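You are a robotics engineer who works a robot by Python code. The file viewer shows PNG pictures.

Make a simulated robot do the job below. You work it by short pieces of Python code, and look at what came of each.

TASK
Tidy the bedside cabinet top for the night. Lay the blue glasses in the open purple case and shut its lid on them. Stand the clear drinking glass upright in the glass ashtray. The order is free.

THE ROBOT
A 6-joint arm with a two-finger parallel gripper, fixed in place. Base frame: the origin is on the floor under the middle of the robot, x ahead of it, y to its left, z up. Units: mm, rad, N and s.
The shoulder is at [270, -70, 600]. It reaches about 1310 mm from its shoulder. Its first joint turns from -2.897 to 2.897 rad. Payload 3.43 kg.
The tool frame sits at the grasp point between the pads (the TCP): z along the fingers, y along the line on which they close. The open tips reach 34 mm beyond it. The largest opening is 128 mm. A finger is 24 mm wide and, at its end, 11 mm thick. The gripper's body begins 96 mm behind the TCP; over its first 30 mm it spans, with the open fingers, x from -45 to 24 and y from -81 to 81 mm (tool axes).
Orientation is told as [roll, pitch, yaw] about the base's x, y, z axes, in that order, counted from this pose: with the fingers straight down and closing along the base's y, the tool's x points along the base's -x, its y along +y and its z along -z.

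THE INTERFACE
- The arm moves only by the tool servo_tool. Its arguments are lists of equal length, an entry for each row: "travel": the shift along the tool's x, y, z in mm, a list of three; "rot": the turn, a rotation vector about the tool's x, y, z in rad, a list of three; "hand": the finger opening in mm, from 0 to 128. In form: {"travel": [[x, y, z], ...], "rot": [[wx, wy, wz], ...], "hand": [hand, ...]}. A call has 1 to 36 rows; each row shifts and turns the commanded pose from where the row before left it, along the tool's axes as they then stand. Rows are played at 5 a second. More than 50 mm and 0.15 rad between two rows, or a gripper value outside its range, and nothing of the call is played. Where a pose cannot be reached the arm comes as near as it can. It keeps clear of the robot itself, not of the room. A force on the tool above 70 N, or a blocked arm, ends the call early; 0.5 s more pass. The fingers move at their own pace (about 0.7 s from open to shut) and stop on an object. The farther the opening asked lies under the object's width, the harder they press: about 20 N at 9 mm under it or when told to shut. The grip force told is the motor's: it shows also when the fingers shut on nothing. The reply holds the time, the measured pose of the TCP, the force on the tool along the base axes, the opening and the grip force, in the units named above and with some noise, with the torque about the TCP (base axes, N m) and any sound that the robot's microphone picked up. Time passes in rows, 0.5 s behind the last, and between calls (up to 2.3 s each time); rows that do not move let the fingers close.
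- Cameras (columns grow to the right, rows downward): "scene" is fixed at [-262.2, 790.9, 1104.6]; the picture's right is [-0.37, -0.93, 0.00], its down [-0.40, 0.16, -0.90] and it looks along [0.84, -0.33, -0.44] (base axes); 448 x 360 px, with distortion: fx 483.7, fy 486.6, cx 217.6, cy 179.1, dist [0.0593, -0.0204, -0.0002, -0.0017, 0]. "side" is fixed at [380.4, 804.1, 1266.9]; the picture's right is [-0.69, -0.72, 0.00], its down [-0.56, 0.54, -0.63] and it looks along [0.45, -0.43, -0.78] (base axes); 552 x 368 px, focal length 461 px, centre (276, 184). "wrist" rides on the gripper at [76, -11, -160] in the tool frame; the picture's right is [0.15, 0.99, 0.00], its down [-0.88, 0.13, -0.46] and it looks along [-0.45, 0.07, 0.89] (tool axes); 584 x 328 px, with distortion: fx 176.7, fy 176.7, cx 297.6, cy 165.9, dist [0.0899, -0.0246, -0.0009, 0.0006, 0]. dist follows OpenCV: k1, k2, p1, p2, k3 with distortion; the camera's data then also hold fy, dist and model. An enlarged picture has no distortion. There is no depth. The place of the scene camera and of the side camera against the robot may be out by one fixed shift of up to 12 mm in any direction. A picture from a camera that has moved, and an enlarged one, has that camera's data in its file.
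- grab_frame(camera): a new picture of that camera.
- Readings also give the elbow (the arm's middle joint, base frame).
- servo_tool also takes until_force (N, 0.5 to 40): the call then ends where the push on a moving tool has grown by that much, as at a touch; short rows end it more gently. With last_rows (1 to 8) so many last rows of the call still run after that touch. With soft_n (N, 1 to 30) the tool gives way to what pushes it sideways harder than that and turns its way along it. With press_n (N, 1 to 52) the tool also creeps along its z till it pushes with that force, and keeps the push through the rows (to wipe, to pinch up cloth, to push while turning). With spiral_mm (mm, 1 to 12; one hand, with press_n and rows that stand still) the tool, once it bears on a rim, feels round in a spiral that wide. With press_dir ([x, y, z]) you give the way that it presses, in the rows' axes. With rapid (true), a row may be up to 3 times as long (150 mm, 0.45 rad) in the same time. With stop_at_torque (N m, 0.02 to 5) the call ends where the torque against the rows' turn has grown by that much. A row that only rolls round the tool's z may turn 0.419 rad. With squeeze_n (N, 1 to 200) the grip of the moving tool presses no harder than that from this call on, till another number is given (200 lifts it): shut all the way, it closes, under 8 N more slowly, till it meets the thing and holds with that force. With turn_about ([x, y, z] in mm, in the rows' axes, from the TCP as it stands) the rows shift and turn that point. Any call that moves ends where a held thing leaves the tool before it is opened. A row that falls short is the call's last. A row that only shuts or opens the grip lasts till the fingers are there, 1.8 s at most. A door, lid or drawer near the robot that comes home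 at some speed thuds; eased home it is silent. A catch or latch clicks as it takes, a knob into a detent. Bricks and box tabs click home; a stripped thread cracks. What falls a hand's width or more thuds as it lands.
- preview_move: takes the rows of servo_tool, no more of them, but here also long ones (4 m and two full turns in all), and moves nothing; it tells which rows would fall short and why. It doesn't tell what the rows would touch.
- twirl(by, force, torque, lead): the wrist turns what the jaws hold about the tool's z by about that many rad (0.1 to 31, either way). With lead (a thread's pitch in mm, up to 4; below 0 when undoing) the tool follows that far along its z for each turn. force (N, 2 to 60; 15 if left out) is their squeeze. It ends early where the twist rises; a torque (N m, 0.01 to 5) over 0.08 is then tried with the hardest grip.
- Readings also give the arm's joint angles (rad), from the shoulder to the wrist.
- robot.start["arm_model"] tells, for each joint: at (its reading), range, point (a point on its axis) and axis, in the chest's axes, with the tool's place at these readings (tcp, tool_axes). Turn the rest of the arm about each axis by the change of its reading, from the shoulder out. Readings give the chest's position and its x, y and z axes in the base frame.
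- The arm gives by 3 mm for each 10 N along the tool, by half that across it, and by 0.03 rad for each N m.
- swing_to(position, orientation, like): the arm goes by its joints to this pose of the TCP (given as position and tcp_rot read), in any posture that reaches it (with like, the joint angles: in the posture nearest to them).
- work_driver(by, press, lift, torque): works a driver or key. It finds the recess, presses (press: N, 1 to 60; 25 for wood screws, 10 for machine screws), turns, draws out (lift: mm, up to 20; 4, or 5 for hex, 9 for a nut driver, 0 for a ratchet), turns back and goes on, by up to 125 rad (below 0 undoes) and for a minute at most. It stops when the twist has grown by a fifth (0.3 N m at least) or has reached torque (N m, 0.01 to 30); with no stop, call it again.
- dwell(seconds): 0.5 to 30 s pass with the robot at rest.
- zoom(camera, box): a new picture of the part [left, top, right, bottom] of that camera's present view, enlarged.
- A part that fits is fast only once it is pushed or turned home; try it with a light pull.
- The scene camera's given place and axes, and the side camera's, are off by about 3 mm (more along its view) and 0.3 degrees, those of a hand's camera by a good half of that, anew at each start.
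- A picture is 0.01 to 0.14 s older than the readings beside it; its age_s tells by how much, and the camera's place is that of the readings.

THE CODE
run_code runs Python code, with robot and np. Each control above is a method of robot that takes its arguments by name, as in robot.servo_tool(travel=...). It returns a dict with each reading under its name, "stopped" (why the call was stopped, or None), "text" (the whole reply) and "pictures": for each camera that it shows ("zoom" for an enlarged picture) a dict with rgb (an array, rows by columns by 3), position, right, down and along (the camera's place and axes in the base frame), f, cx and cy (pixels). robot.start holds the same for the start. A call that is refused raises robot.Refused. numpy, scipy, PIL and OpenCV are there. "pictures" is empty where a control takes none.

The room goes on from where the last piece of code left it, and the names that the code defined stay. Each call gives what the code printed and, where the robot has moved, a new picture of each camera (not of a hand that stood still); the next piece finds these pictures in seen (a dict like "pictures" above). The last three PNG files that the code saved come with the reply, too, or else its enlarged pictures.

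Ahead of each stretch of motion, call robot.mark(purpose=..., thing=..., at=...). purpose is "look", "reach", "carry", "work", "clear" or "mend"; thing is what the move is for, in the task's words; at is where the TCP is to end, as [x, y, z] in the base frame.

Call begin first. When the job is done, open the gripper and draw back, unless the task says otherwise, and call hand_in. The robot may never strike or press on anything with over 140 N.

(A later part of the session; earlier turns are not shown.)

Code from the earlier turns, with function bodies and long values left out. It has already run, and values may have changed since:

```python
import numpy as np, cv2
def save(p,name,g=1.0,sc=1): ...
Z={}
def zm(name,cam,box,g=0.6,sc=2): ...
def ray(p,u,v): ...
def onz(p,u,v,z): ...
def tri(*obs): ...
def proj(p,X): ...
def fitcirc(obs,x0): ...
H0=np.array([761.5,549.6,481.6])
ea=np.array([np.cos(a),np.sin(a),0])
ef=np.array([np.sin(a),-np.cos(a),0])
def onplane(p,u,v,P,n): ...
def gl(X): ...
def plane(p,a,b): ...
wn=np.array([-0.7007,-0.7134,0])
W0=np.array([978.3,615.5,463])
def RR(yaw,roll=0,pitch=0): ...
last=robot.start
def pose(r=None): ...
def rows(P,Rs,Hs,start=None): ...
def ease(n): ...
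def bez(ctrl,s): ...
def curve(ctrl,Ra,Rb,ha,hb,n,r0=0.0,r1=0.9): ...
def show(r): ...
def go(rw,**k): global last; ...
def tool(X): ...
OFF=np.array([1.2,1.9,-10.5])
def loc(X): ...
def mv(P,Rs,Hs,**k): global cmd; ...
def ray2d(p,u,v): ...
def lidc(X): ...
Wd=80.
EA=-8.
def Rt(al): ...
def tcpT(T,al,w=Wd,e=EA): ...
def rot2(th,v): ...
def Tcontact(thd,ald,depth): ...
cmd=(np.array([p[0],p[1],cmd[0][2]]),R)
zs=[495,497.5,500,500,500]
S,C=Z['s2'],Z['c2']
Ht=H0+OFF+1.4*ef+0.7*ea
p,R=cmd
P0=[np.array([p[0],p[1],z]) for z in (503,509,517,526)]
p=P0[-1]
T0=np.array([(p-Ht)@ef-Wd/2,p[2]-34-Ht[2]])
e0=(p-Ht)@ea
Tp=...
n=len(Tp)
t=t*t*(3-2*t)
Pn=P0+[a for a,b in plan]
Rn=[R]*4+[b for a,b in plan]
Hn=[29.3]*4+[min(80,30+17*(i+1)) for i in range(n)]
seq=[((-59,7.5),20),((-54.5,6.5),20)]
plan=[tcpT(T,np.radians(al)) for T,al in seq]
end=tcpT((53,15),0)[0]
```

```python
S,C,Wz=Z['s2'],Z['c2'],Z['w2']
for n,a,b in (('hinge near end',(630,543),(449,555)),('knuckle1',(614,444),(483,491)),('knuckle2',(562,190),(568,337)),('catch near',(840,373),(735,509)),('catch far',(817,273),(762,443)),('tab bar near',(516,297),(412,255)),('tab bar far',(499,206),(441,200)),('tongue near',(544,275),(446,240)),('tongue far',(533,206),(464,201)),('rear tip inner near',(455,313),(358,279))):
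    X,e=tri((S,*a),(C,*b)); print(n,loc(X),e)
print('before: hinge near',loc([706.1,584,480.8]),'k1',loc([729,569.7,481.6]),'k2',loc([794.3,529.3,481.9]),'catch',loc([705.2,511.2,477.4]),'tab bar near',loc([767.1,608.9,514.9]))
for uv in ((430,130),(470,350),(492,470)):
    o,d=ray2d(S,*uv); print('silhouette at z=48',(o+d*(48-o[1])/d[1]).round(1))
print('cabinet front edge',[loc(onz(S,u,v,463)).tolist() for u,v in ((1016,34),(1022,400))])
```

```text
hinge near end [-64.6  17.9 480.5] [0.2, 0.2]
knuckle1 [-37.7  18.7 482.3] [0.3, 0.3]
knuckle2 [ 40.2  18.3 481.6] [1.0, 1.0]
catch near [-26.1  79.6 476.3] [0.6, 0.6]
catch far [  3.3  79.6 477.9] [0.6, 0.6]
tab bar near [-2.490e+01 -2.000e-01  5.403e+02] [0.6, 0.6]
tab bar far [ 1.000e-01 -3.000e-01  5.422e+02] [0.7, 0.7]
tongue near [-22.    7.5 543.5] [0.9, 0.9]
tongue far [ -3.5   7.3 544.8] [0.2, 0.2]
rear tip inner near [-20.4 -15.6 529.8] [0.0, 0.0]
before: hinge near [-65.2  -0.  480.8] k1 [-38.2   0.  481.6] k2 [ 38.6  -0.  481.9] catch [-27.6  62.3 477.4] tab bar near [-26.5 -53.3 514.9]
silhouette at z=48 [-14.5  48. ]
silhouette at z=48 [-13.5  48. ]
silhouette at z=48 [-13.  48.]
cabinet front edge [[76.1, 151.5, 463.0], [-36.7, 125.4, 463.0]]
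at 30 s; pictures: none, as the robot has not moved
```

```python
Ht=H0+OFF+18.3*ef+0.8*ea
EA=-8.
A=[(5.5,44,1,100),(6,39,3,116),(8,31,5,116),(11,22,7.5,116),(13,13,9.5,116),(13.5,6.5,10.7,116),(13.3,3.5,11,111)]
Tf=np.array([63.3,-8.])
B=[]
for th,be in ((105,11.3),(99,13.8),(93,16.3),(86,19),(79,21.6),(72,24),(65,26)):
    b=np.radians(be); n=np.array([np.cos(b),-np.sin(b)]); c=rot2(np.radians(th),(55.5,11.5))
    w=n@(Tf-c)+5; M=Tf-n*w/2; B.append((M[0],M[1],be,w))
print(np.round(B,1))
AB=A+B
plan=[tcpT((m[0],m[1]),-np.radians(m[2]),w=0,e=-8.) for m in AB]
Pn=[a for a,b in plan];Rn=[b for a,b in plan];Hn=[m[3] for m in AB]
print(robot.preview_move(**rows(Pn,Rn,Hn,start=cmd))['text'])
robot.mark(purpose='work',thing='shut the lid of the purple case',at=tcpT((53,15),0,e=-8.)[0].round(1).tolist())
r=mv(Pn,Rn,Hn,squeeze_n=4); print(Pn[-1])
zm('s2','side',[190,212,310,310]); zm('c2','scene',[122,180,206,254]); zm('w2','wrist',[220,60,400,220])
```

```text
[[ 12.5   2.1  11.3 103.5]
 [ 14.5   4.   13.8 100.5]
 [ 16.7   5.6  16.3  97.2]
 [ 19.4   7.1  19.   92.9]
 [ 22.2   8.3  21.6  88.3]
 [ 25.2   8.9  24.   83.3]
 [ 28.3   9.1  26.   77.9]]
every row is in reach
{'stopped': None, 'time_s': 34.1, 'position': [725.3, 503.8, 512.2], 'tcp_rot': [0.456, 0.002, -0.549], 'ft_force': [-0.5, -0.2, -0.4], 'moment': [-0.05, -0.03, -0.02], 'gripper_width': 83.2, 'grip_force': 0.1}
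   joint angles: [-0.878, 0.445, 0.0, 2.035, 0.3, 0.22, 1.148]
   joints allow a turn about the tool's z of: [1.745, -4.189]
[724.16708872 503.0161614  510.72642788]
at 34 s; pictures: scene, wrist, side, s2.png, c2.png, w2.png
```

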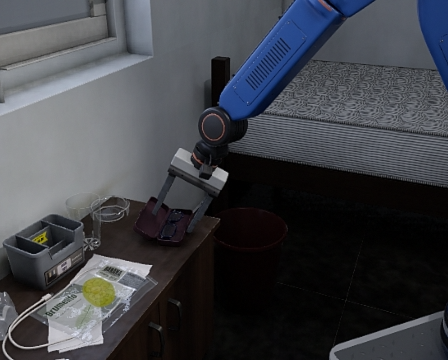

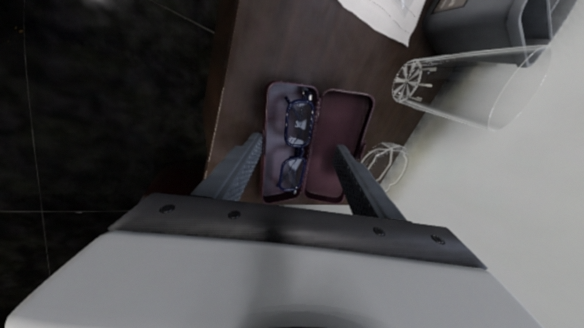

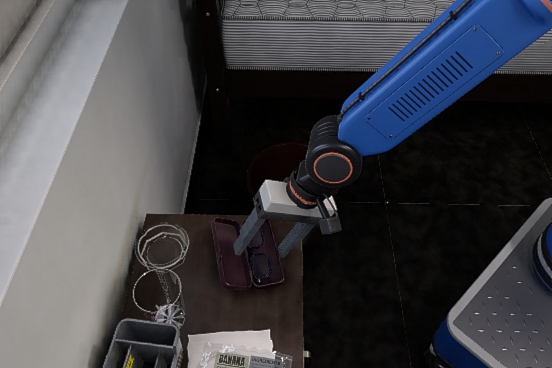

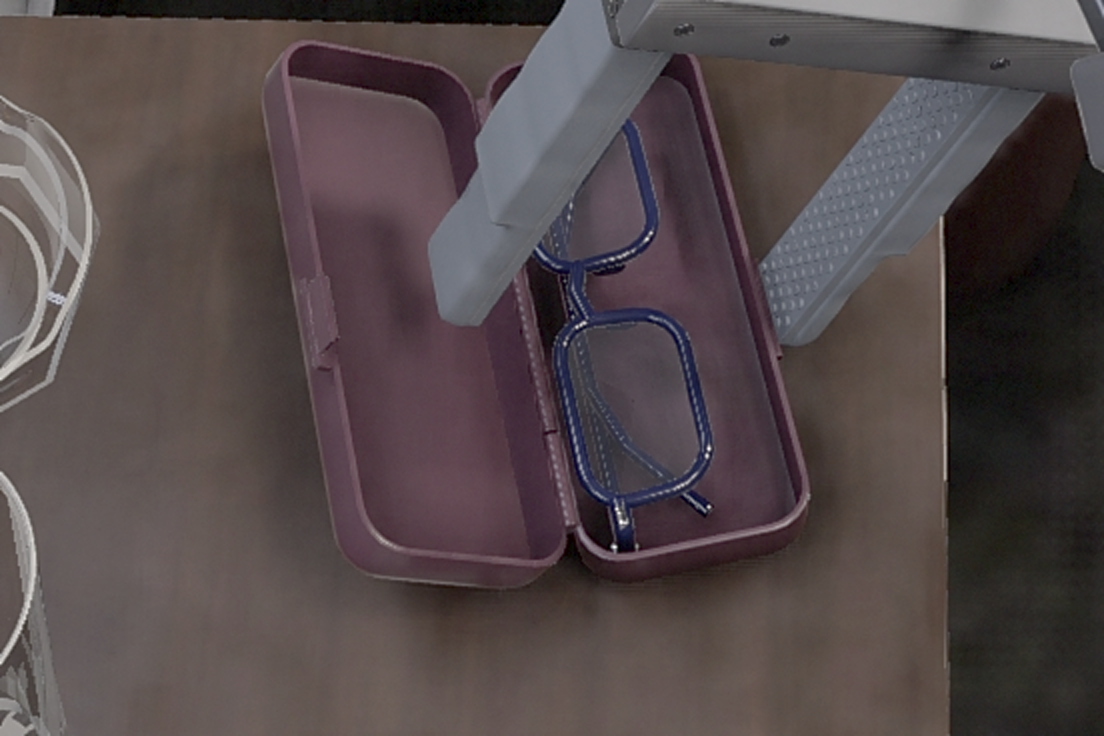

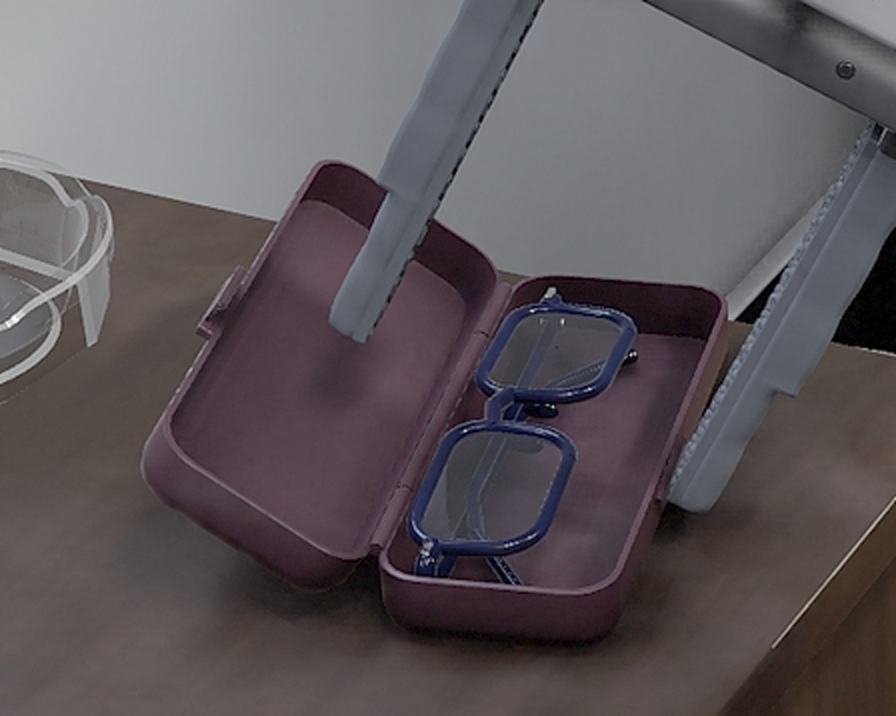

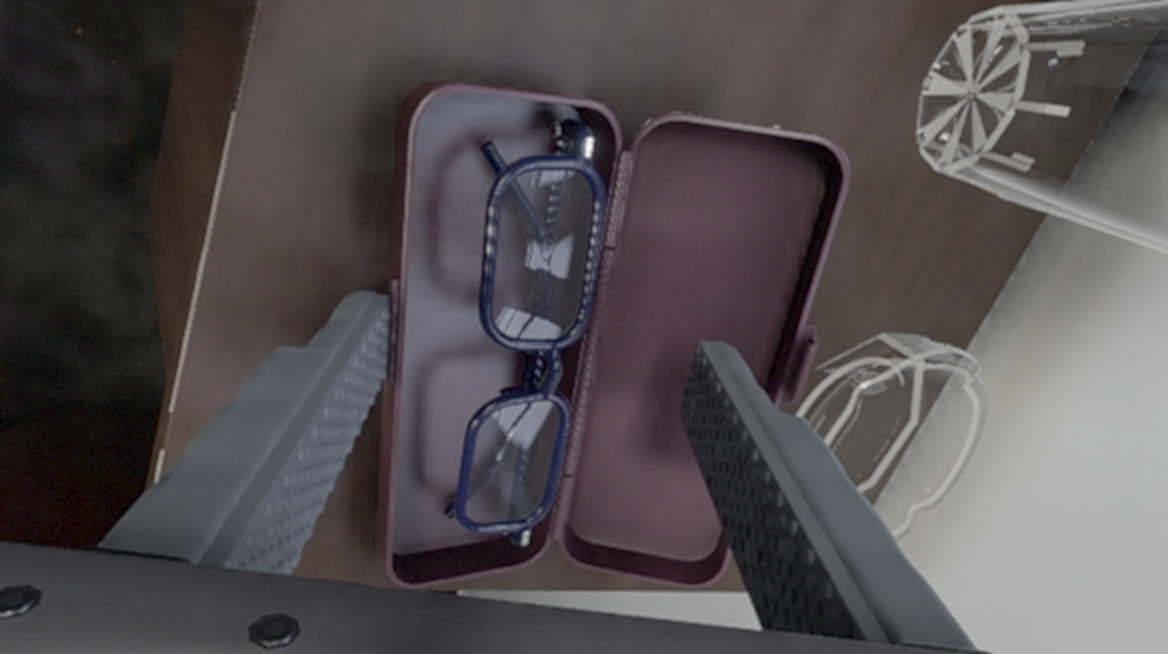

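```python
S,C,Wz=Z['s2'],Z['c2'],Z['w2']
for n,a,b in (('hinge near end',(572,528),(375,551)),('knuckle1',(550,430),(405,487)),('hinge far',(481,100),(507,286)),('catch near',(780,357),(660,497)),('tab bar near',(320,367),(201,333)),('rear tip inner near',(478,325),(364,341)),('front tip outer near',(800,346),(706,513))):
    X,e=tri((S,*a),(C,*b)); print(n,loc(X),e)
for uv in ((264,110),(300,320),(337,540)):
    o,d=ray2d(S,*uv); X=onz(S,*uv,H0[2]+21); print('lid silhouette',loc(X))
print('front outer rim',[loc(onz(S,u,v,481.6)).tolist() for u,v in ((700,70),(735,190),(790,410),(806,480))])
print('wrist front rim',[loc(onz(Wz,u,v,471.1)-OFF).tolist() for u,v in ((407,160),(400,260),(388,450),(609,248),(570,476))])
print('glasses',[loc(tri((S,*a),(C,*b))[0]).tolist() for a,b in (((622,513),(427,550)),((709,511),(520,586)))])
```

```text
hinge near end [-61.3  22.8 480.1] [0.2, 0.2]
knuckle1 [-33.8  22.2 481.4] [0.5, 0.5]
hinge far [ 68.5  20.9 481.7] [0.6, 0.6]
catch near [-23.3  84.4 478.5] [0.9, 0.9]
tab bar near [-22.8 -31.9 513.9] [0.4, 0.4]
rear tip inner near [-18.2   8.4 512.8] [0.8, 0.8]
front tip outer near [-15.   92.6 468.8] [2.3, 2.3]
lid silhouette [ 62.6 -37.  502.6]
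lid silhouette [ -2.2 -35.6 502.6]
lid silhouette [-64.3 -34.4 502.6]
front outer rim [[65.6, 80.4, 481.6], [26.0, 82.0, 481.6], [-41.1, 82.5, 481.6], [-61.1, 82.2, 481.6]]
wrist front rim [[-54.3, 83.2, 481.6], [-30.0, 83.2, 481.6], [25.7, 82.8, 481.6], [-35.2, 21.2, 481.6], [42.4, 18.9, 481.6]]
glasses [[-60.3, 35.6, 481.2], [-59.7, 58.1, 472.8]]
at 34 s; pictures: none, as the robot has not moved
```

```python
ea0,ef0=ea.copy(),ef.copy()
def loc(X): X=np.array(X)-H0; return np.array([X@ea0,X@ef0,X[2]+H0[2]]).round(1)
Ht=H0+OFF+21.55*ef0+3.7*ea0
a_=np.radians(-31.0); ea=np.array([np.cos(a_),np.sin(a_),0]); ef=np.array([np.sin(a_),-np.cos(a_),0])
def MB(L,e=-8.):
    plan=[tcpT((m[0],m[1]),-np.radians(m[2]),w=0,e=e) for m in L]
    return [a for a,b in plan],[b for a,b in plan],[m[3] for m in L]
A1=[(26,13,25.5,82),(26,20,23.5,100),(24,32,19,120),(18,45,13,128),(9,54,6,128),(2,55,1,128),(-1,47,-1.5,128),(-1.5,35,-2,128),(-0.5,24,-2,128)]
A2=[(0.7,19,-2,128),(1.8,14,-2,128),(2.6,9,-2,128),(3,4,-2,128),(3,-1,-2,128),(3,-6,-2,128),(3,-9.5,-2,128)]
robot.mark(purpose='mend',thing='lid of the purple case, which fell back open',at=MB(A2)[0][-1].round(1).tolist())
r=mv(*MB(A1),squeeze_n=8)
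r=mv(*MB(A2),until_force=3); print(MB(A2)[0][-1])
zm('s2','side',[190,212,310,310]); zm('c2','scene',[116,180,206,254]); zm('w2','wrist',[200,60,400,220])
```

```text
{'stopped': None, 'time_s': 36.3, 'position': [749.6, 539.2, 530.8], 'tcp_rot': [-0.038, -0.003, -0.538], 'ft_force': [-0.6, -0.8, -0.4], 'moment': [0.0, -0.01, 0.03], 'gripper_width': 128.0, 'grip_force': 0.0}
   joint angles: [-0.908, 0.613, 0.0, 1.604, -0.01, 0.958, 1.452]
   joints allow a turn about the tool's z of: [1.571, -4.363]
{'stopped': None, 'time_s': 38.1, 'position': [748.5, 534.2, 496.6], 'tcp_rot': [-0.036, -0.003, -0.539], 'ft_force': [-0.5, -0.5, -0.5], 'moment': [-0.01, 0.01, 0.02], 'gripper_width': 128.0, 'grip_force': 0.0}
   joint angles: [-0.906, 0.639, 0.0, 1.639, -0.01, 0.897, 1.45]
   joints allow a turn about the tool's z of: [1.571, -4.363]
[746.69738831 533.80097877 495.57928812]
at 38 s; pictures: scene, wrist, side, s2.png, c2.png, w2.png
```

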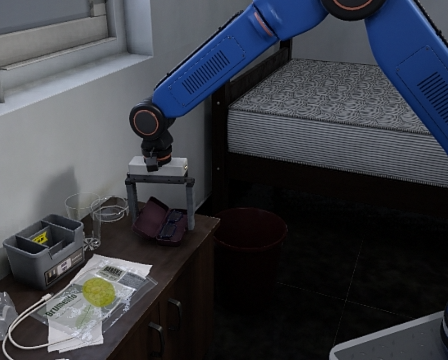

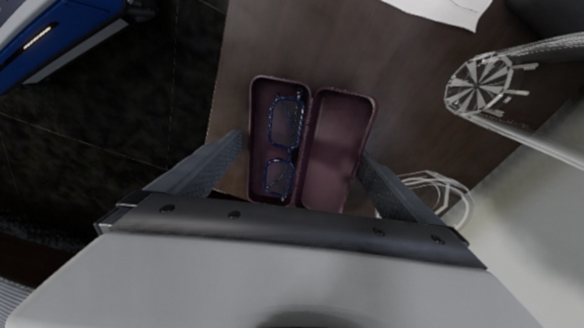

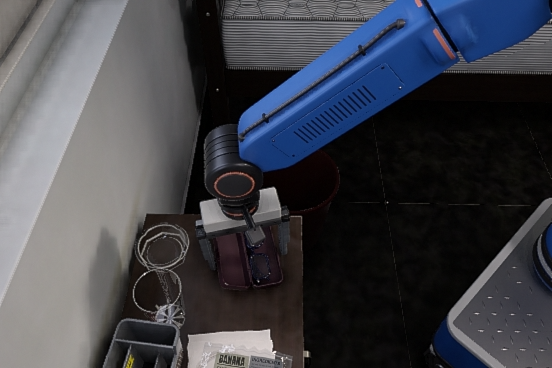

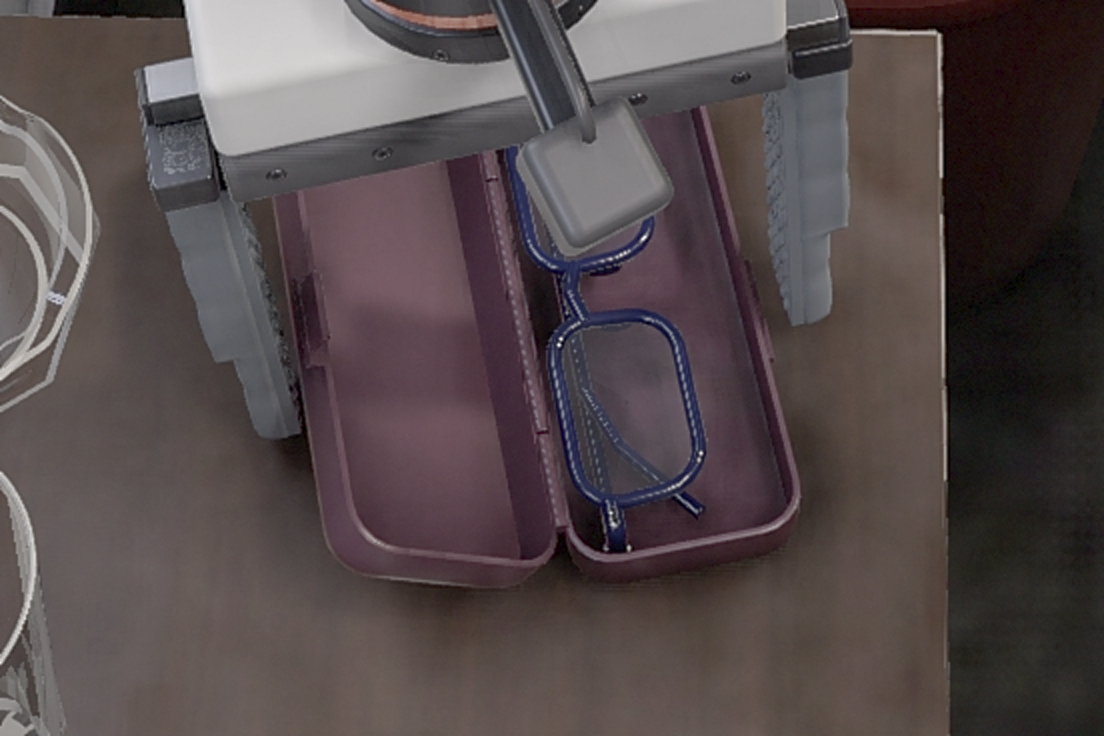

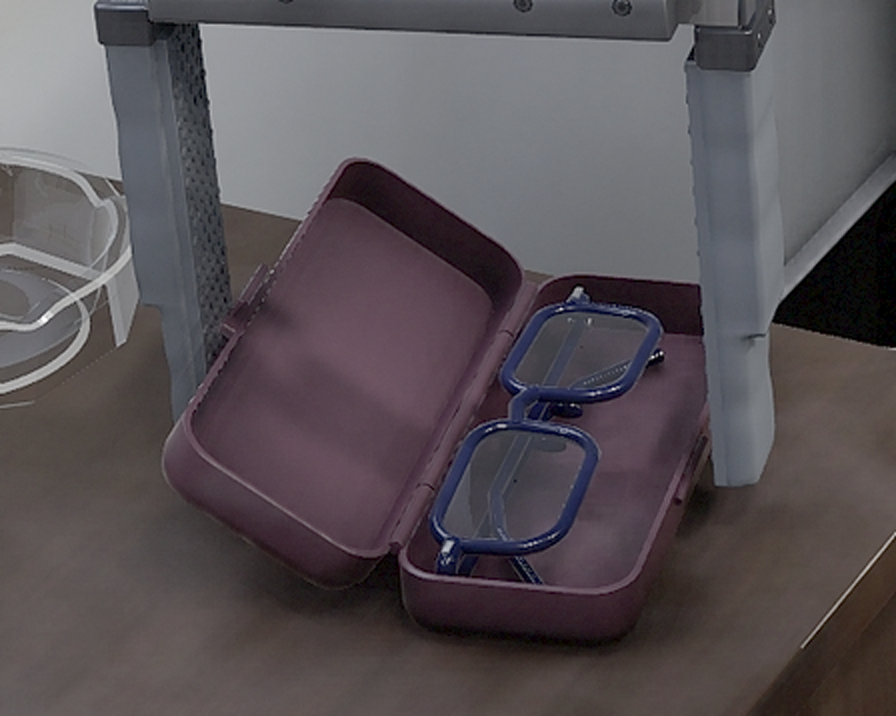

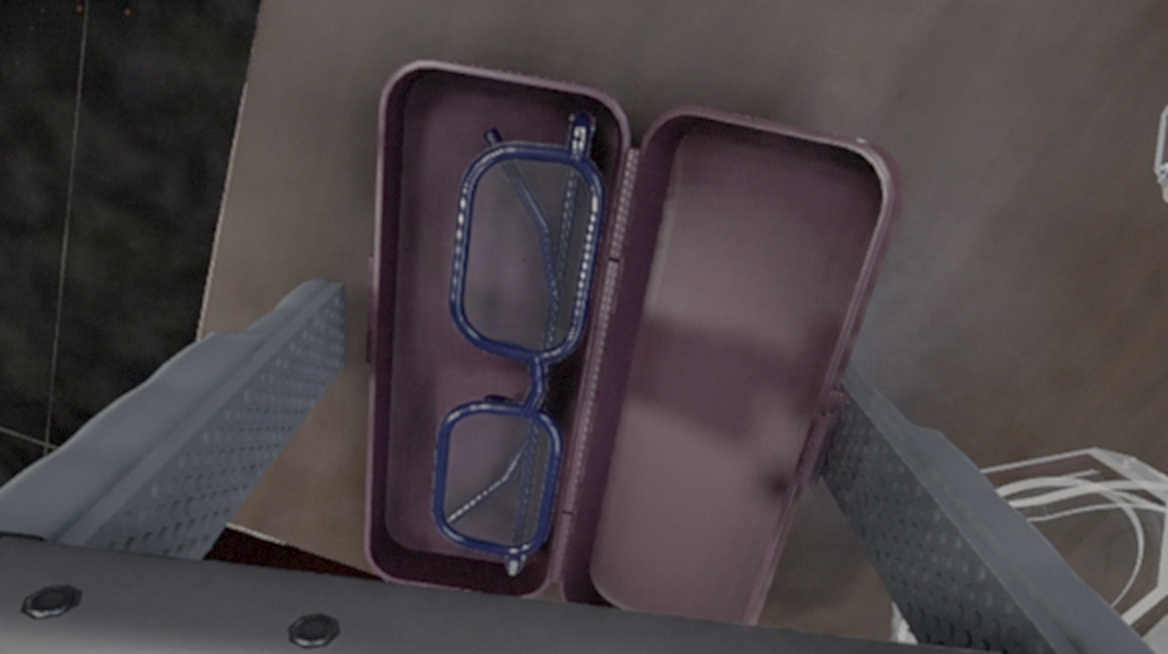

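```python
S,C=Z['s2'],Z['c2']
k=tri((S,543,433),(C,425,486))[0]; print('knuckle',loc(k),'front tip',loc(tri((S,795,324),(C,717,486))[0]))
Ht=Ht-2.0*ef
from scipy.optimize import brentq
Tf=np.array([62.8,-8.5])
def geo(th,a=34.0):
    c=rot2(np.radians(th),(55.5,11.3))
    b=brentq(lambda b:(c-Tf)@np.array([np.sin(b),np.cos(b)])-a,-0.3,0.9)
    n=np.array([np.cos(b),-np.sin(b)]); w=n@(Tf-c)+5
    return Tf-n*w/2,np.degrees(b),w
B=[]
M,b,w=geo(146); print(M,b,w)
B+=[(M[0]+1,M[1],b,115)]*4
for th in (143,138,132):
    M,b,w=geo(th); B.append((M[0],M[1],b,115 if th>135 else 111.5))
w0=geo(132)[2]; wend=geo(65)[2]; print(w0,wend)
ws=np.linspace(w0,wend,11)[1:]
for i,wi in enumerate(ws):
    th=brentq(lambda t:geo(t)[2]-wi,60,140); M,b,w=geo(th); B.append((M[0],M[1],b,w-3.5+2.0*i/9))
print(np.round(B,1))
```

```text
knuckle [-34.6  20.3 482. ] front tip [-14.1  89.9 477. ]
[  3.30461979 -10.49054865] -1.9162413835335321 119.0573399722327
116.17442768940288 78.10700036380085
[[  4.3 -10.5  -1.9 115. ]
 [  4.3 -10.5  -1.9 115. ]
 [  4.3 -10.5  -1.9 115. ]
 [  4.3 -10.5  -1.9 115. ]
 [  3.5  -9.1  -0.6 115. ]
 [  4.   -6.8   1.7 115. ]
 [  4.9  -4.2   4.3 111.5]
 [  7.3   0.5   9.2 108.9]
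 [  9.9   3.6  12.8 105.3]
 [ 12.4   5.7  15.8 101.7]
 [ 14.9   7.3  18.2  98.1]
 [ 17.3   8.4  20.3  94.5]
 [ 19.6   9.1  22.2  90.9]
 [ 21.8   9.5  23.7  87.4]
 [ 24.    9.7  25.1  83.8]
 [ 26.    9.6  26.2  80.2]
 [ 28.    9.3  27.1  76.6]]
at 38 s; pictures: none, as the robot has not moved
```

```python
B=[(m[0],m[1]-0.7,m[2],m[3]) for m in B]
robot.mark(purpose='work',thing='shut the lid of the purple case',at=MB(B)[0][-1].round(1).tolist())
r=mv(*MB(B[:4]),squeeze_n=5)
if r['stopped'] is None and 113<r['gripper_width']<123:
    r=mv(*MB(B[4:]+[B[-1]]),squeeze_n=6)
zm('s2','side',[190,212,310,310]); zm('c2','scene',[116,180,206,254]); zm('w2','wrist',[200,60,400,220])
```

```text
{'stopped': None, 'time_s': 39.4, 'position': [747.2, 535.0, 494.6], 'tcp_rot': [-0.036, -0.001, -0.537], 'ft_force': [0.4, -0.7, 0.4], 'moment': [-0.03, 0.0, 0.04], 'gripper_width': 121.8, 'grip_force': 4.2}
   mean force: [0.01, -0.17, 0.49]
   joint angles: [-0.906, 0.641, 0.0, 1.637, -0.009, 0.895, 1.449]
   joints allow a turn about the tool's z of: [1.571, -4.363]
{'stopped': None, 'time_s': 42.6, 'position': [726.4, 500.8, 511.8], 'tcp_rot': [0.47, 0.0, -0.538], 'ft_force': [0.0, 0.3, -0.1], 'moment': [0.02, 0.0, 0.01], 'gripper_width': 83.3, 'grip_force': 0.0}
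   joint angles: [-0.871, 0.443, 0.0, 2.047, 0.377, 0.199, 1.056]
   joints allow a turn about the tool's z of: [1.92, -4.014]
at 43 s; pictures: scene, wrist, side, s2.png, c2.png, w2.png
```

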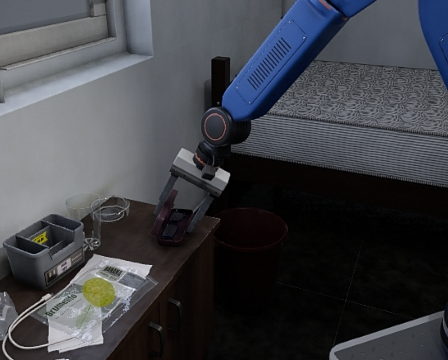

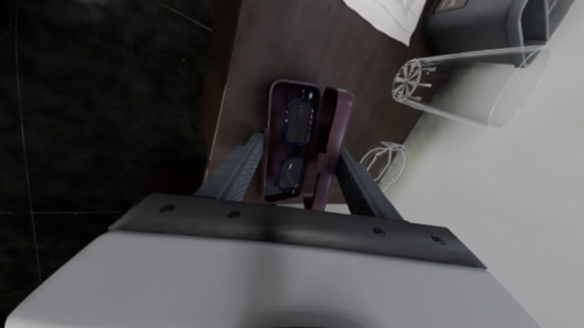

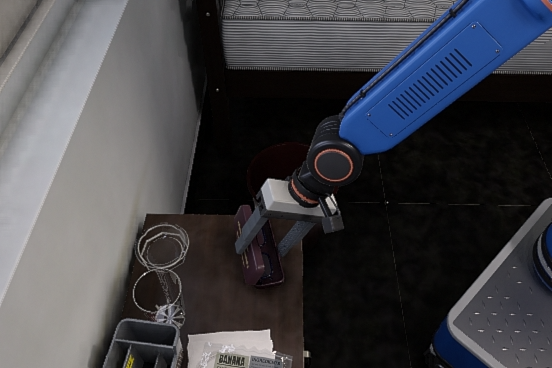

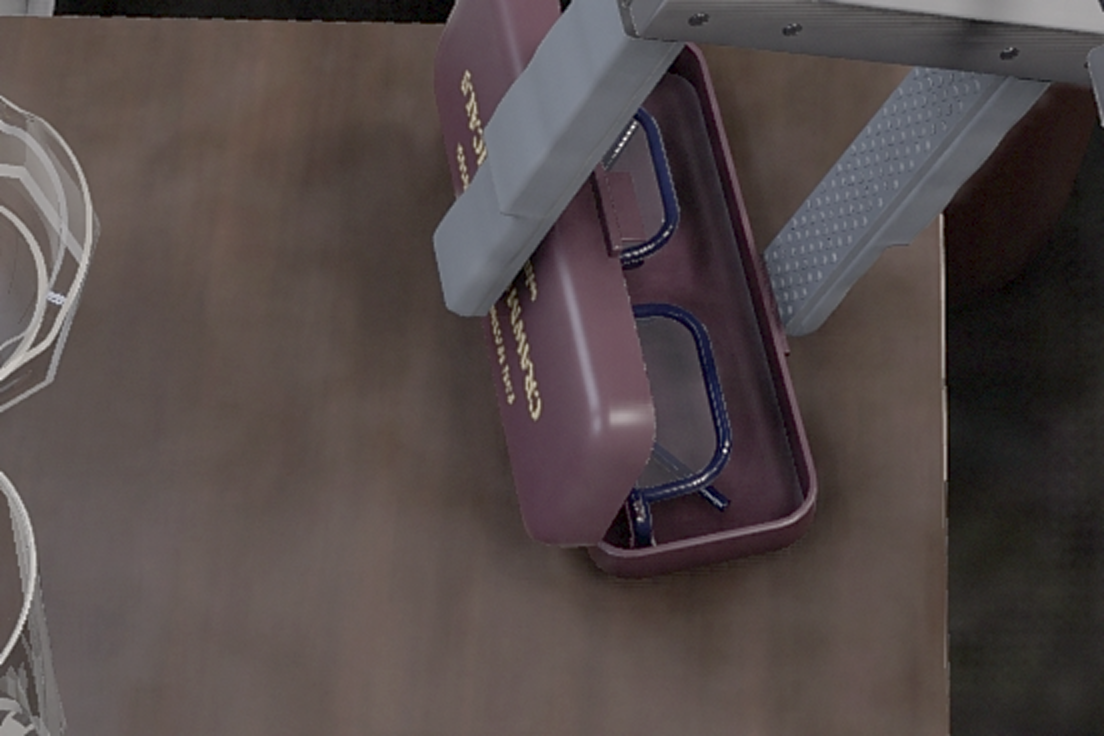

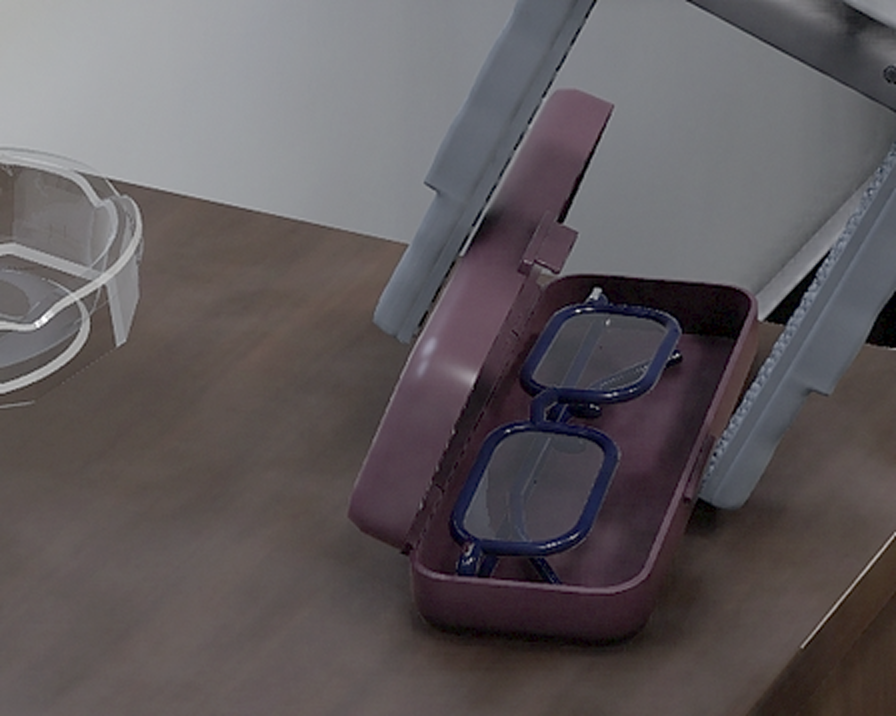

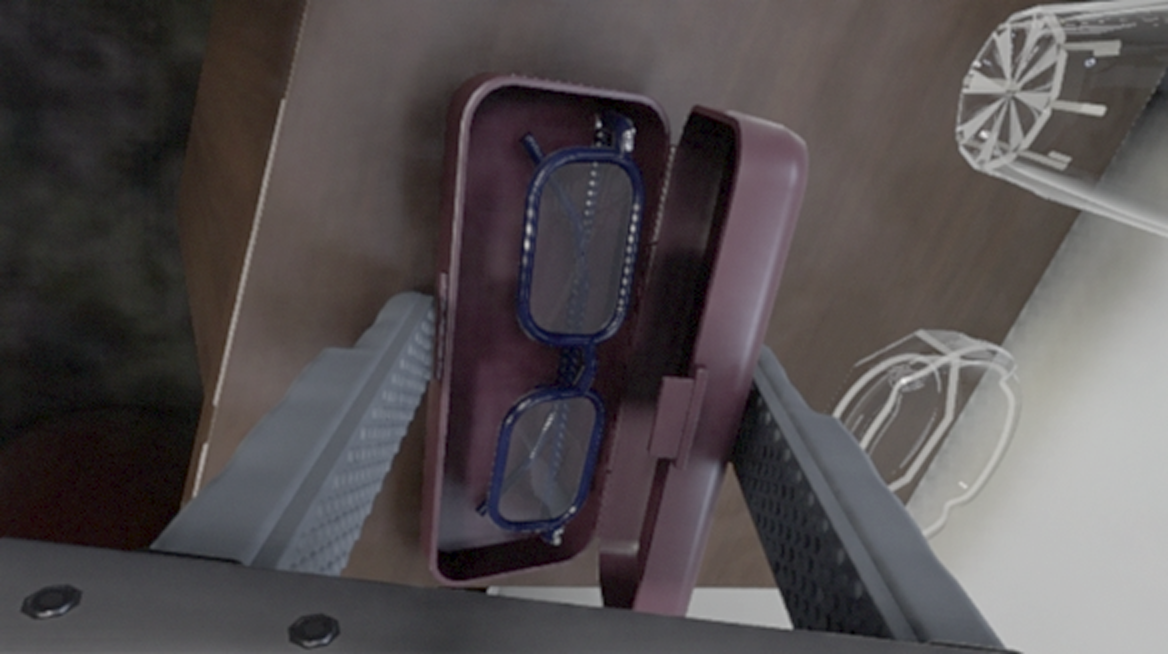

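```python
S,C=Z['s2'],Z['c2']
def locn(X): X=np.array(X)+OFF-Ht; return np.array([X@ea,X@ef,X[2]]).round(1)
for n,a,b in (('catch near',(787,353),(689,497)),('tab bar near',(616,256),(525,268)),('tongue near',(643,238),(559,272)),('tongue far',(630,172),(577,231)),('rear tip inner near',(487,316),(408,342)),('front tip outer near',(808,335),(735,508)),('plate',(641,510),(468,552))):
    X,e=tri((S,*a),(C,*b)); print(n,locn(X),e)
print('hinge end',locn(onz(C,404,550,480.6)))
print('front outer rim',[locn(onz(S,u,v,481.6)).tolist() for u,v in ((708,70),(738,180),(797,400),(815,475))])
p,R=pose()
for w in (83.3,77):
    print(w,[locn(p+R@np.array([0,s*w/2,34])-OFF).tolist() for s in (1,-1)])
print(last['text'])
```

```text
catch near [-28.2  65.5  -2.3] [0.1, 0.1]
tab bar near [-24.6  24.   56.5] [1.2, 1.2]
tongue near [-19.3  31.5  53.3] [0.9, 0.9]
tongue far [-1.1 31.8 55.1] [0.7, 0.7]
rear tip inner near [-18.5  -8.6  29.3] [1.0, 1.0]
front tip outer near [-18.8  74.1 -11. ] [0.9, 0.9]
plate [-65.3  19.3   0.5] [0.5, 0.5]
hinge end [-65.1   2.6  -1. ]
front outer rim [[60.6, 63.9, 0.0], [24.4, 64.2, 0.0], [-43.2, 64.7, -0.0], [-64.8, 64.3, 0.0]]
83.3 [[-8.6, -10.0, 29.2], [-8.3, 64.3, -8.5]]
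77 [[-8.6, -7.2, 27.8], [-8.3, 61.5, -7.0]]
time_s: 42.6
position: [726.4, 500.8, 511.8]
tcp_rot: [0.47, 0.0, -0.538]
ft_force: [0.0, 0.3, -0.1]
moment: [0.02, 0.0, 0.01]
gripper_width: 83.3
grip_force: 0.0
joint angles: [-0.871, 0.443, 0.0, 2.047, 0.377, 0.199, 1.056]
elbow: [452.1, 147.7, 1097.8]
joints allow a turn about the tool's z of: [1.92, -4.014]
chest position: [271.1, 1.6, 597.7]
chest axes: [[1.0, 0.0, -0.0016], [0.0, 1.0, -0.001], [0.0016, 0.001, 1.0]]
at 43 s; pictures: none, as the robot has not moved
```

```python
Ht=Ht+2.0*ef
Wd=76.6
seq=[(63,24,27),(62,30,26.5),(60,37,25.5),(56,44,23.5),(50,48,20.5),(43,50,17),(35,51,13),(27,52,9),(20,52.5,5.5),(14,53,2.5),(11,53,0.8),(10,53,0)]
plan=[tcpT(rot2(np.radians(th),(s,18.5 if th>40 else 17.5)),-np.radians(be),w=Wd,e=-9.) for th,s,be in seq]
Pn=[a for a,b in plan];Rn=[b for a,b in plan]
rw=rows(Pn,Rn,[Wd]*len(Pn),start=cmd); print(np.round(rw['travel'],1).tolist())
r=mv(Pn,Rn,[Wd]*len(Pn),squeeze_n=10)
zm('s2','side',[205,212,325,310]); zm('c2','scene',[126,190,206,254]); zm('w2','wrist',[240,60,440,220])
```

```text
[[1.0, -0.4, -4.5], [-0.0, -0.2, -6.7], [0.0, -0.9, -8.2], [-0.0, -2.5, -9.2], [-0.0, -4.2, -6.6], [0.0, -5.0, -3.9], [-0.0, -6.2, -1.0], [-0.0, -5.0, 0.2], [0.0, -3.5, 1.7], [-0.0, -2.4, 2.3], [0.0, -0.6, 1.3], [0.0, -0.0, 0.3]]
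{'stopped': None, 'time_s': 45.5, 'position': [701.9, 461.5, 533.3], 'tcp_rot': [0.006, 0.001, -0.54], 'ft_force': [-0.3, -0.5, 0.0], 'moment': [-0.02, 0.0, 0.01], 'gripper_width': 76.7, 'grip_force': 0.1}
   joint angles: [-0.888, 0.468, 0.0, 1.866, 0.0, 0.801, 1.428]
   joints allow a turn about the tool's z of: [1.571, -4.363]
at 45 s; pictures: scene, wrist, side, s2.png, c2.png, w2.png
```

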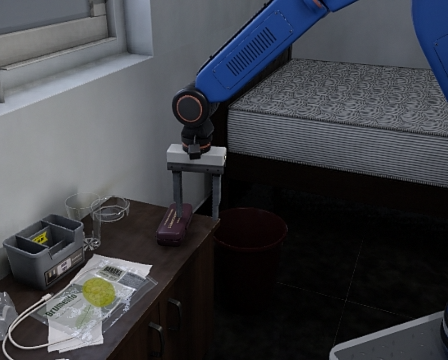

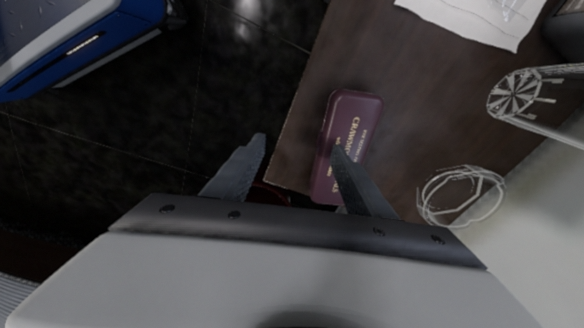

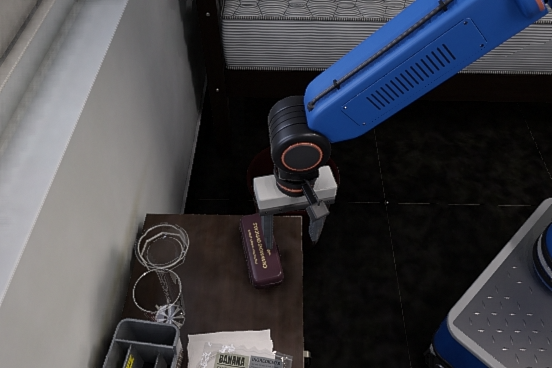

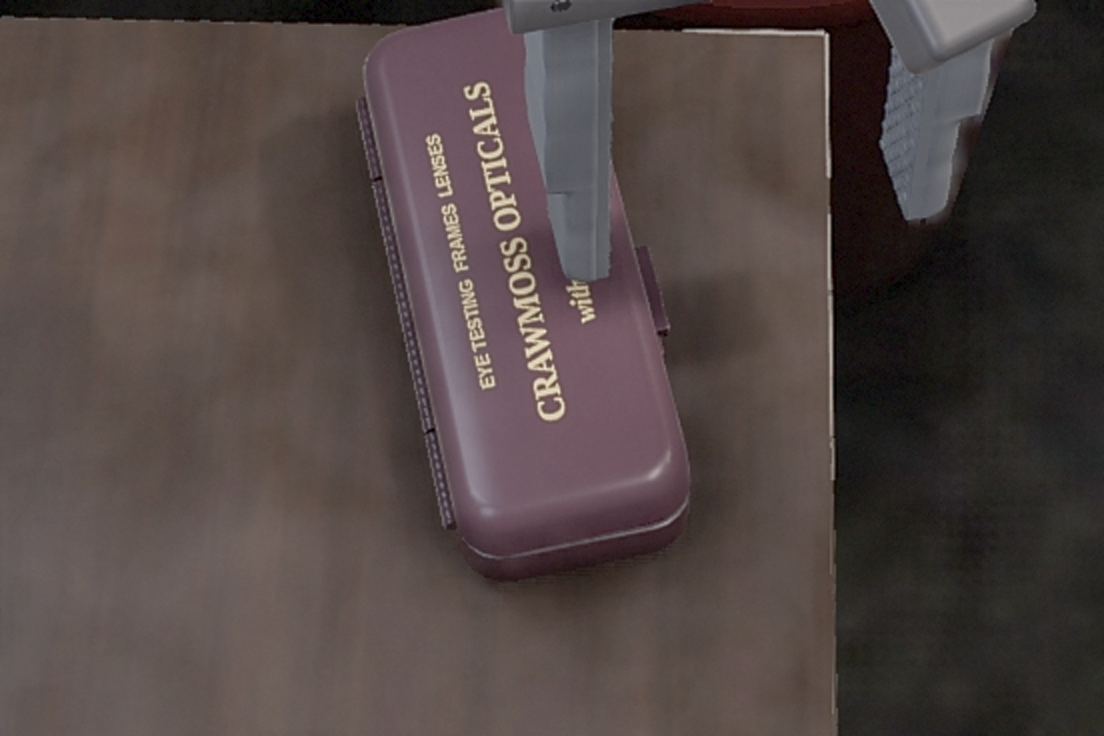

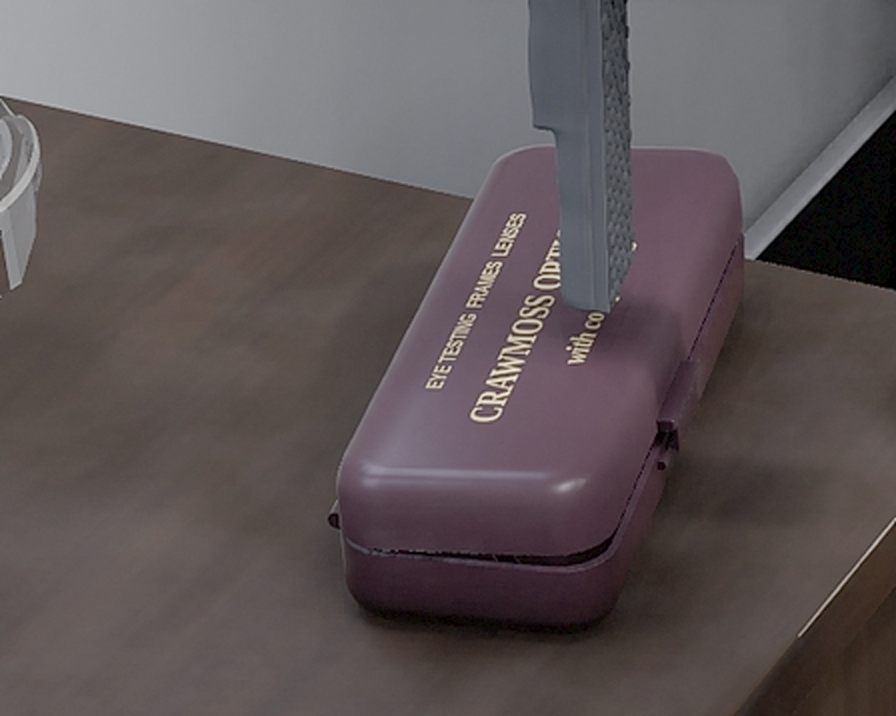

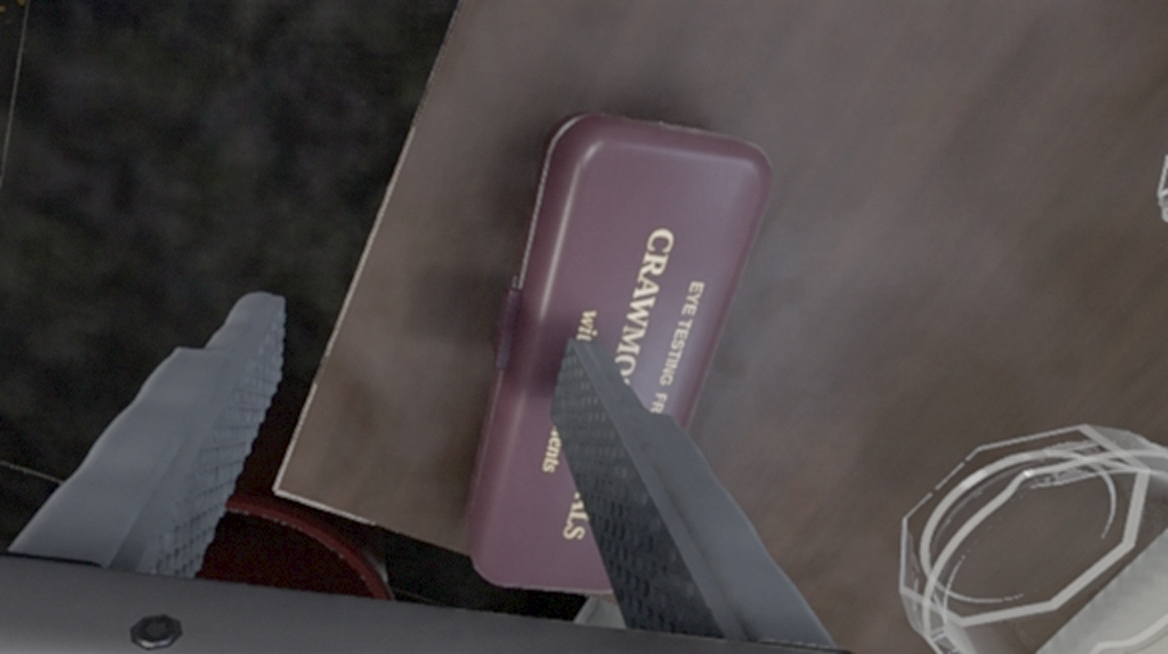

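```python
Ts=[(50,23.5),(51,21),(51.5,19),(51.5,17),(51.5,15),(51.5,13),(51.5,11.5),(51.5,10)]
plan=[tcpT(T,0,w=Wd,e=-9.) for T in Ts]
r=mv([a for a,b in plan],[b for a,b in plan],[Wd]*len(Ts),until_force=14)
zm('s2','side',[205,212,325,310]); zm('c2','scene',[146,200,206,254])
```

```text
{'stopped': None, 'time_s': 47.4, 'position': [702.3, 459.6, 520.5], 'tcp_rot': [0.01, 0.002, -0.539], 'ft_force': [-1.3, 1.3, 6.7], 'moment': [0.34, -0.15, 0.06], 'gripper_width': 76.9, 'grip_force': 1.1}
   joint angles: [-0.887, 0.48, 0.0, 1.878, 0.0, 0.775, 1.426]
   joints allow a turn about the tool's z of: [1.571, -4.363]
   heard: thud
at 47 s; pictures: scene, wrist, side, s2.png, c2.png
```

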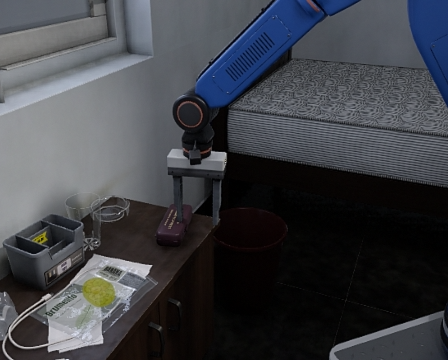

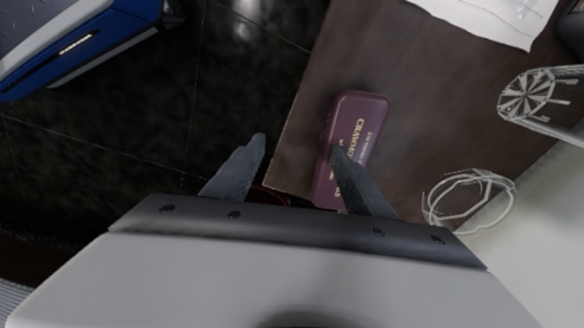

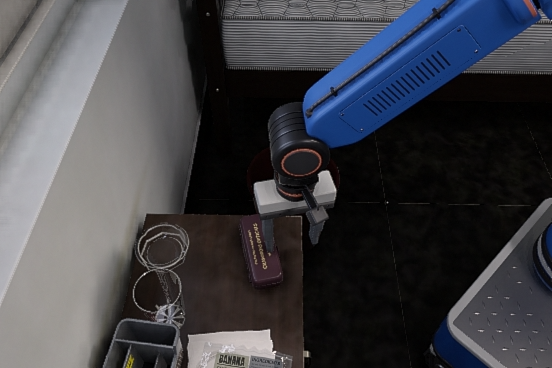

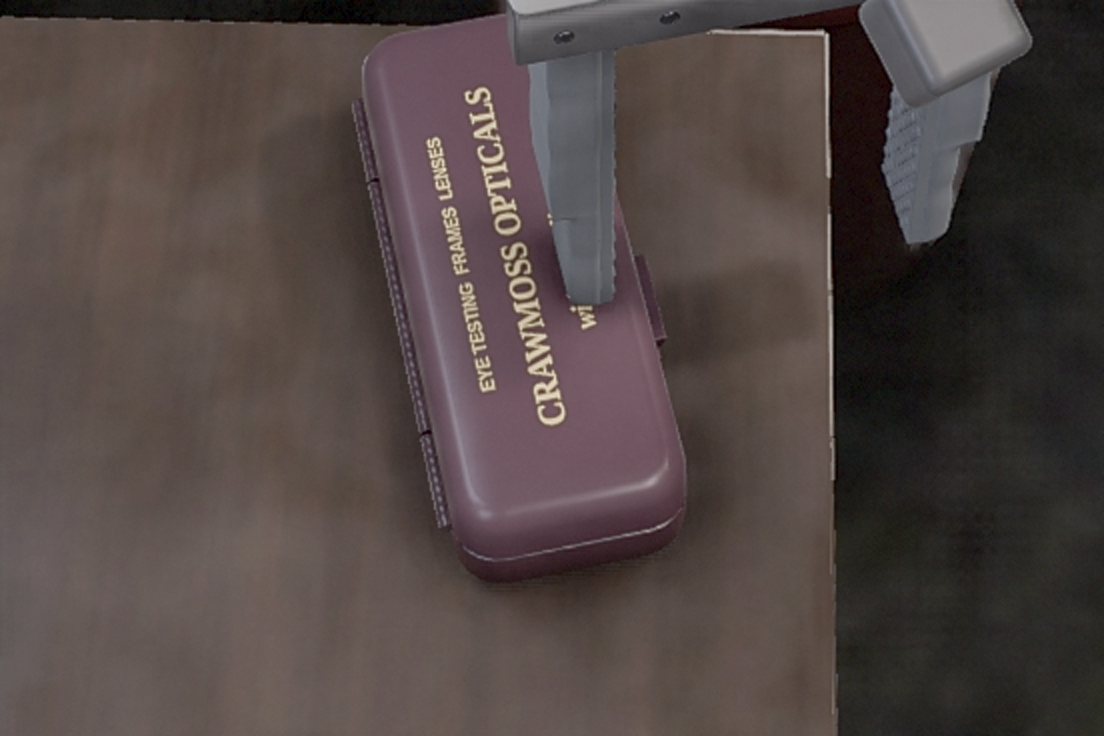

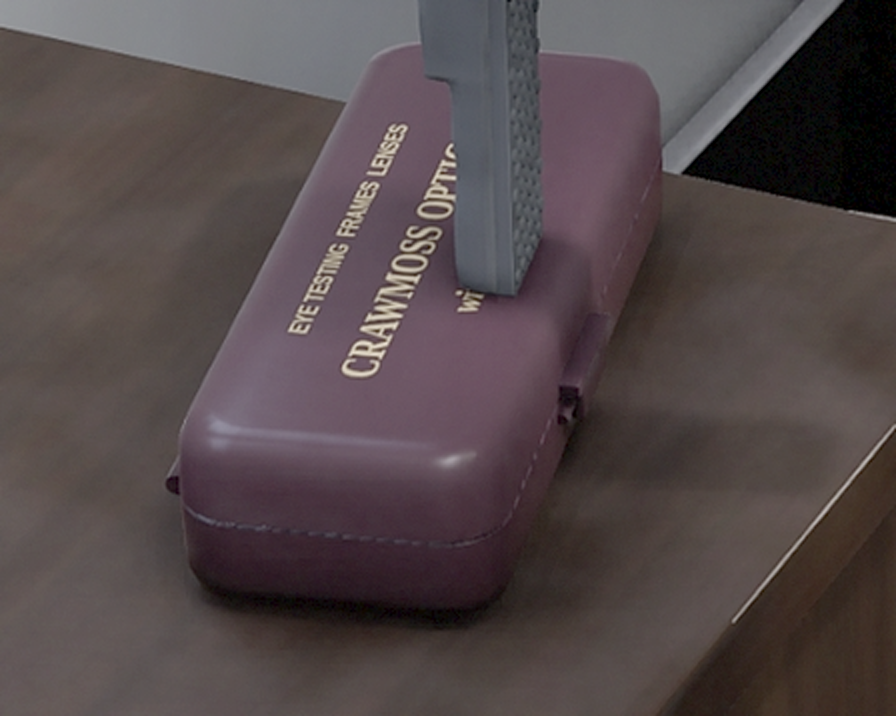

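```python
GL=np.array([753.2,713.5,580.6])+OFF; AT=np.array([875.2,640.1,463])+OFF
yawG=np.radians(45.5); RG=RR(yawG)
p,R=cmd
tg=np.array([GL[0],GL[1],589.])
robot.mark(purpose='reach',thing='clear drinking glass',at=tg.round(1).tolist())
P,Rs,Hs=curve([p,[p[0],p[1],680],[tg[0]-10,tg[1]-50,690],[tg[0],tg[1],720],tg],R,RG,76.6,102,25,r0=0.12,r1=0.78)
rw=rows(P,Rs,Hs,start=cmd); print(np.max(np.linalg.norm(rw['travel'],axis=1)),np.max(np.linalg.norm(rw['rot'],axis=1)))
print(np.round(P).tolist()); print(robot.preview_move(**rw)['text'])
o,d=ray(Z['c_all'],35,222); X=onplane(Z['c_all'],35,222,W0-21*wn,wn); print('wand on wall plane',X)
```

```text
25.499571757372674 0.12111964330769567
[[701.0, 459.0, 517.0], [701.0, 459.0, 522.0], [701.0, 460.0, 531.0], [701.0, 461.0, 542.0], [702.0, 464.0, 556.0], [703.0, 470.0, 572.0], [705.0, 478.0, 589.0], [707.0, 490.0, 606.0], [710.0, 505.0, 623.0], [714.0, 523.0, 638.0], [719.0, 544.0, 651.0], [723.0, 566.0, 662.0], [728.0, 590.0, 671.0], [733.0, 614.0, 677.0], [738.0, 637.0, 681.0], [743.0, 661.0, 681.0], [748.0, 682.0, 675.0], [751.0, 699.0, 663.0], [753.0, 708.0, 647.0], [754.0, 712.0, 630.0], [754.0, 714.0, 616.0], [754.0, 715.0, 605.0], [754.0, 715.0, 596.0], [754.0, 715.0, 591.0], [754.0, 715.0, 589.0]]
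every row is in reach
wand on wall plane [781.16206135 838.56262218 814.69201169]
at 47 s; pictures: scene, wrist, side
```

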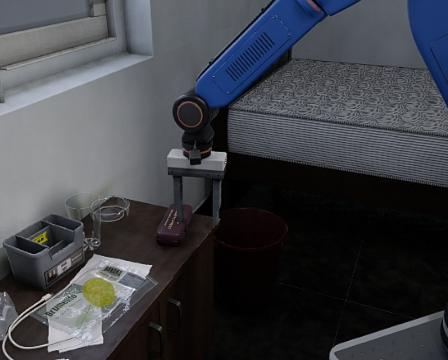

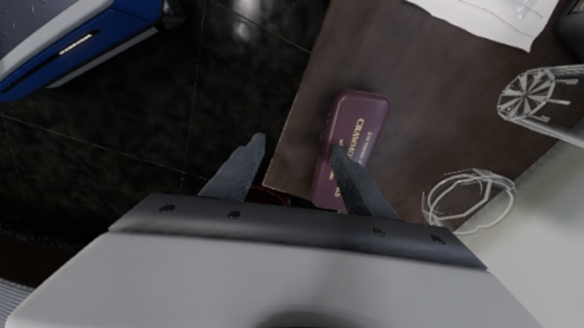

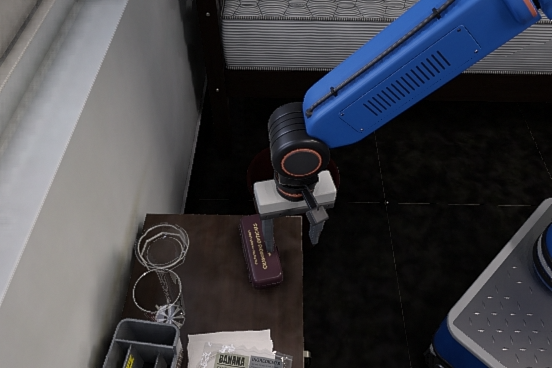

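```python
r=mv(P,Rs,Hs,squeeze_n=12)
zm('s2','side',[90,215,240,345]); zm('c2','scene',[45,160,145,258]); zm('w2','wrist',[200,50,400,220]); 
zm('case_chk','scene',[146,200,206,254])
import os
for n in ('s2','c2','w2'): os.utime(n+'.png')
```

```text
{'stopped': None, 'time_s': 52.6, 'position': [753.3, 716.7, 591.0], 'tcp_rot': [0.003, 0.002, 0.796], 'ft_force': [-0.6, 0.1, 0.5], 'moment': [-0.02, 0.01, 0.01], 'gripper_width': 101.7, 'grip_force': 0.0}
   joint angles: [-1.019, 0.81, 0.0, 1.093, 0.002, 1.237, 0.223]
   joints allow a turn about the tool's z of: [2.793, -3.142]
at 53 s; pictures: scene, wrist, side, case_chk.png, s2.png, w2.png
```

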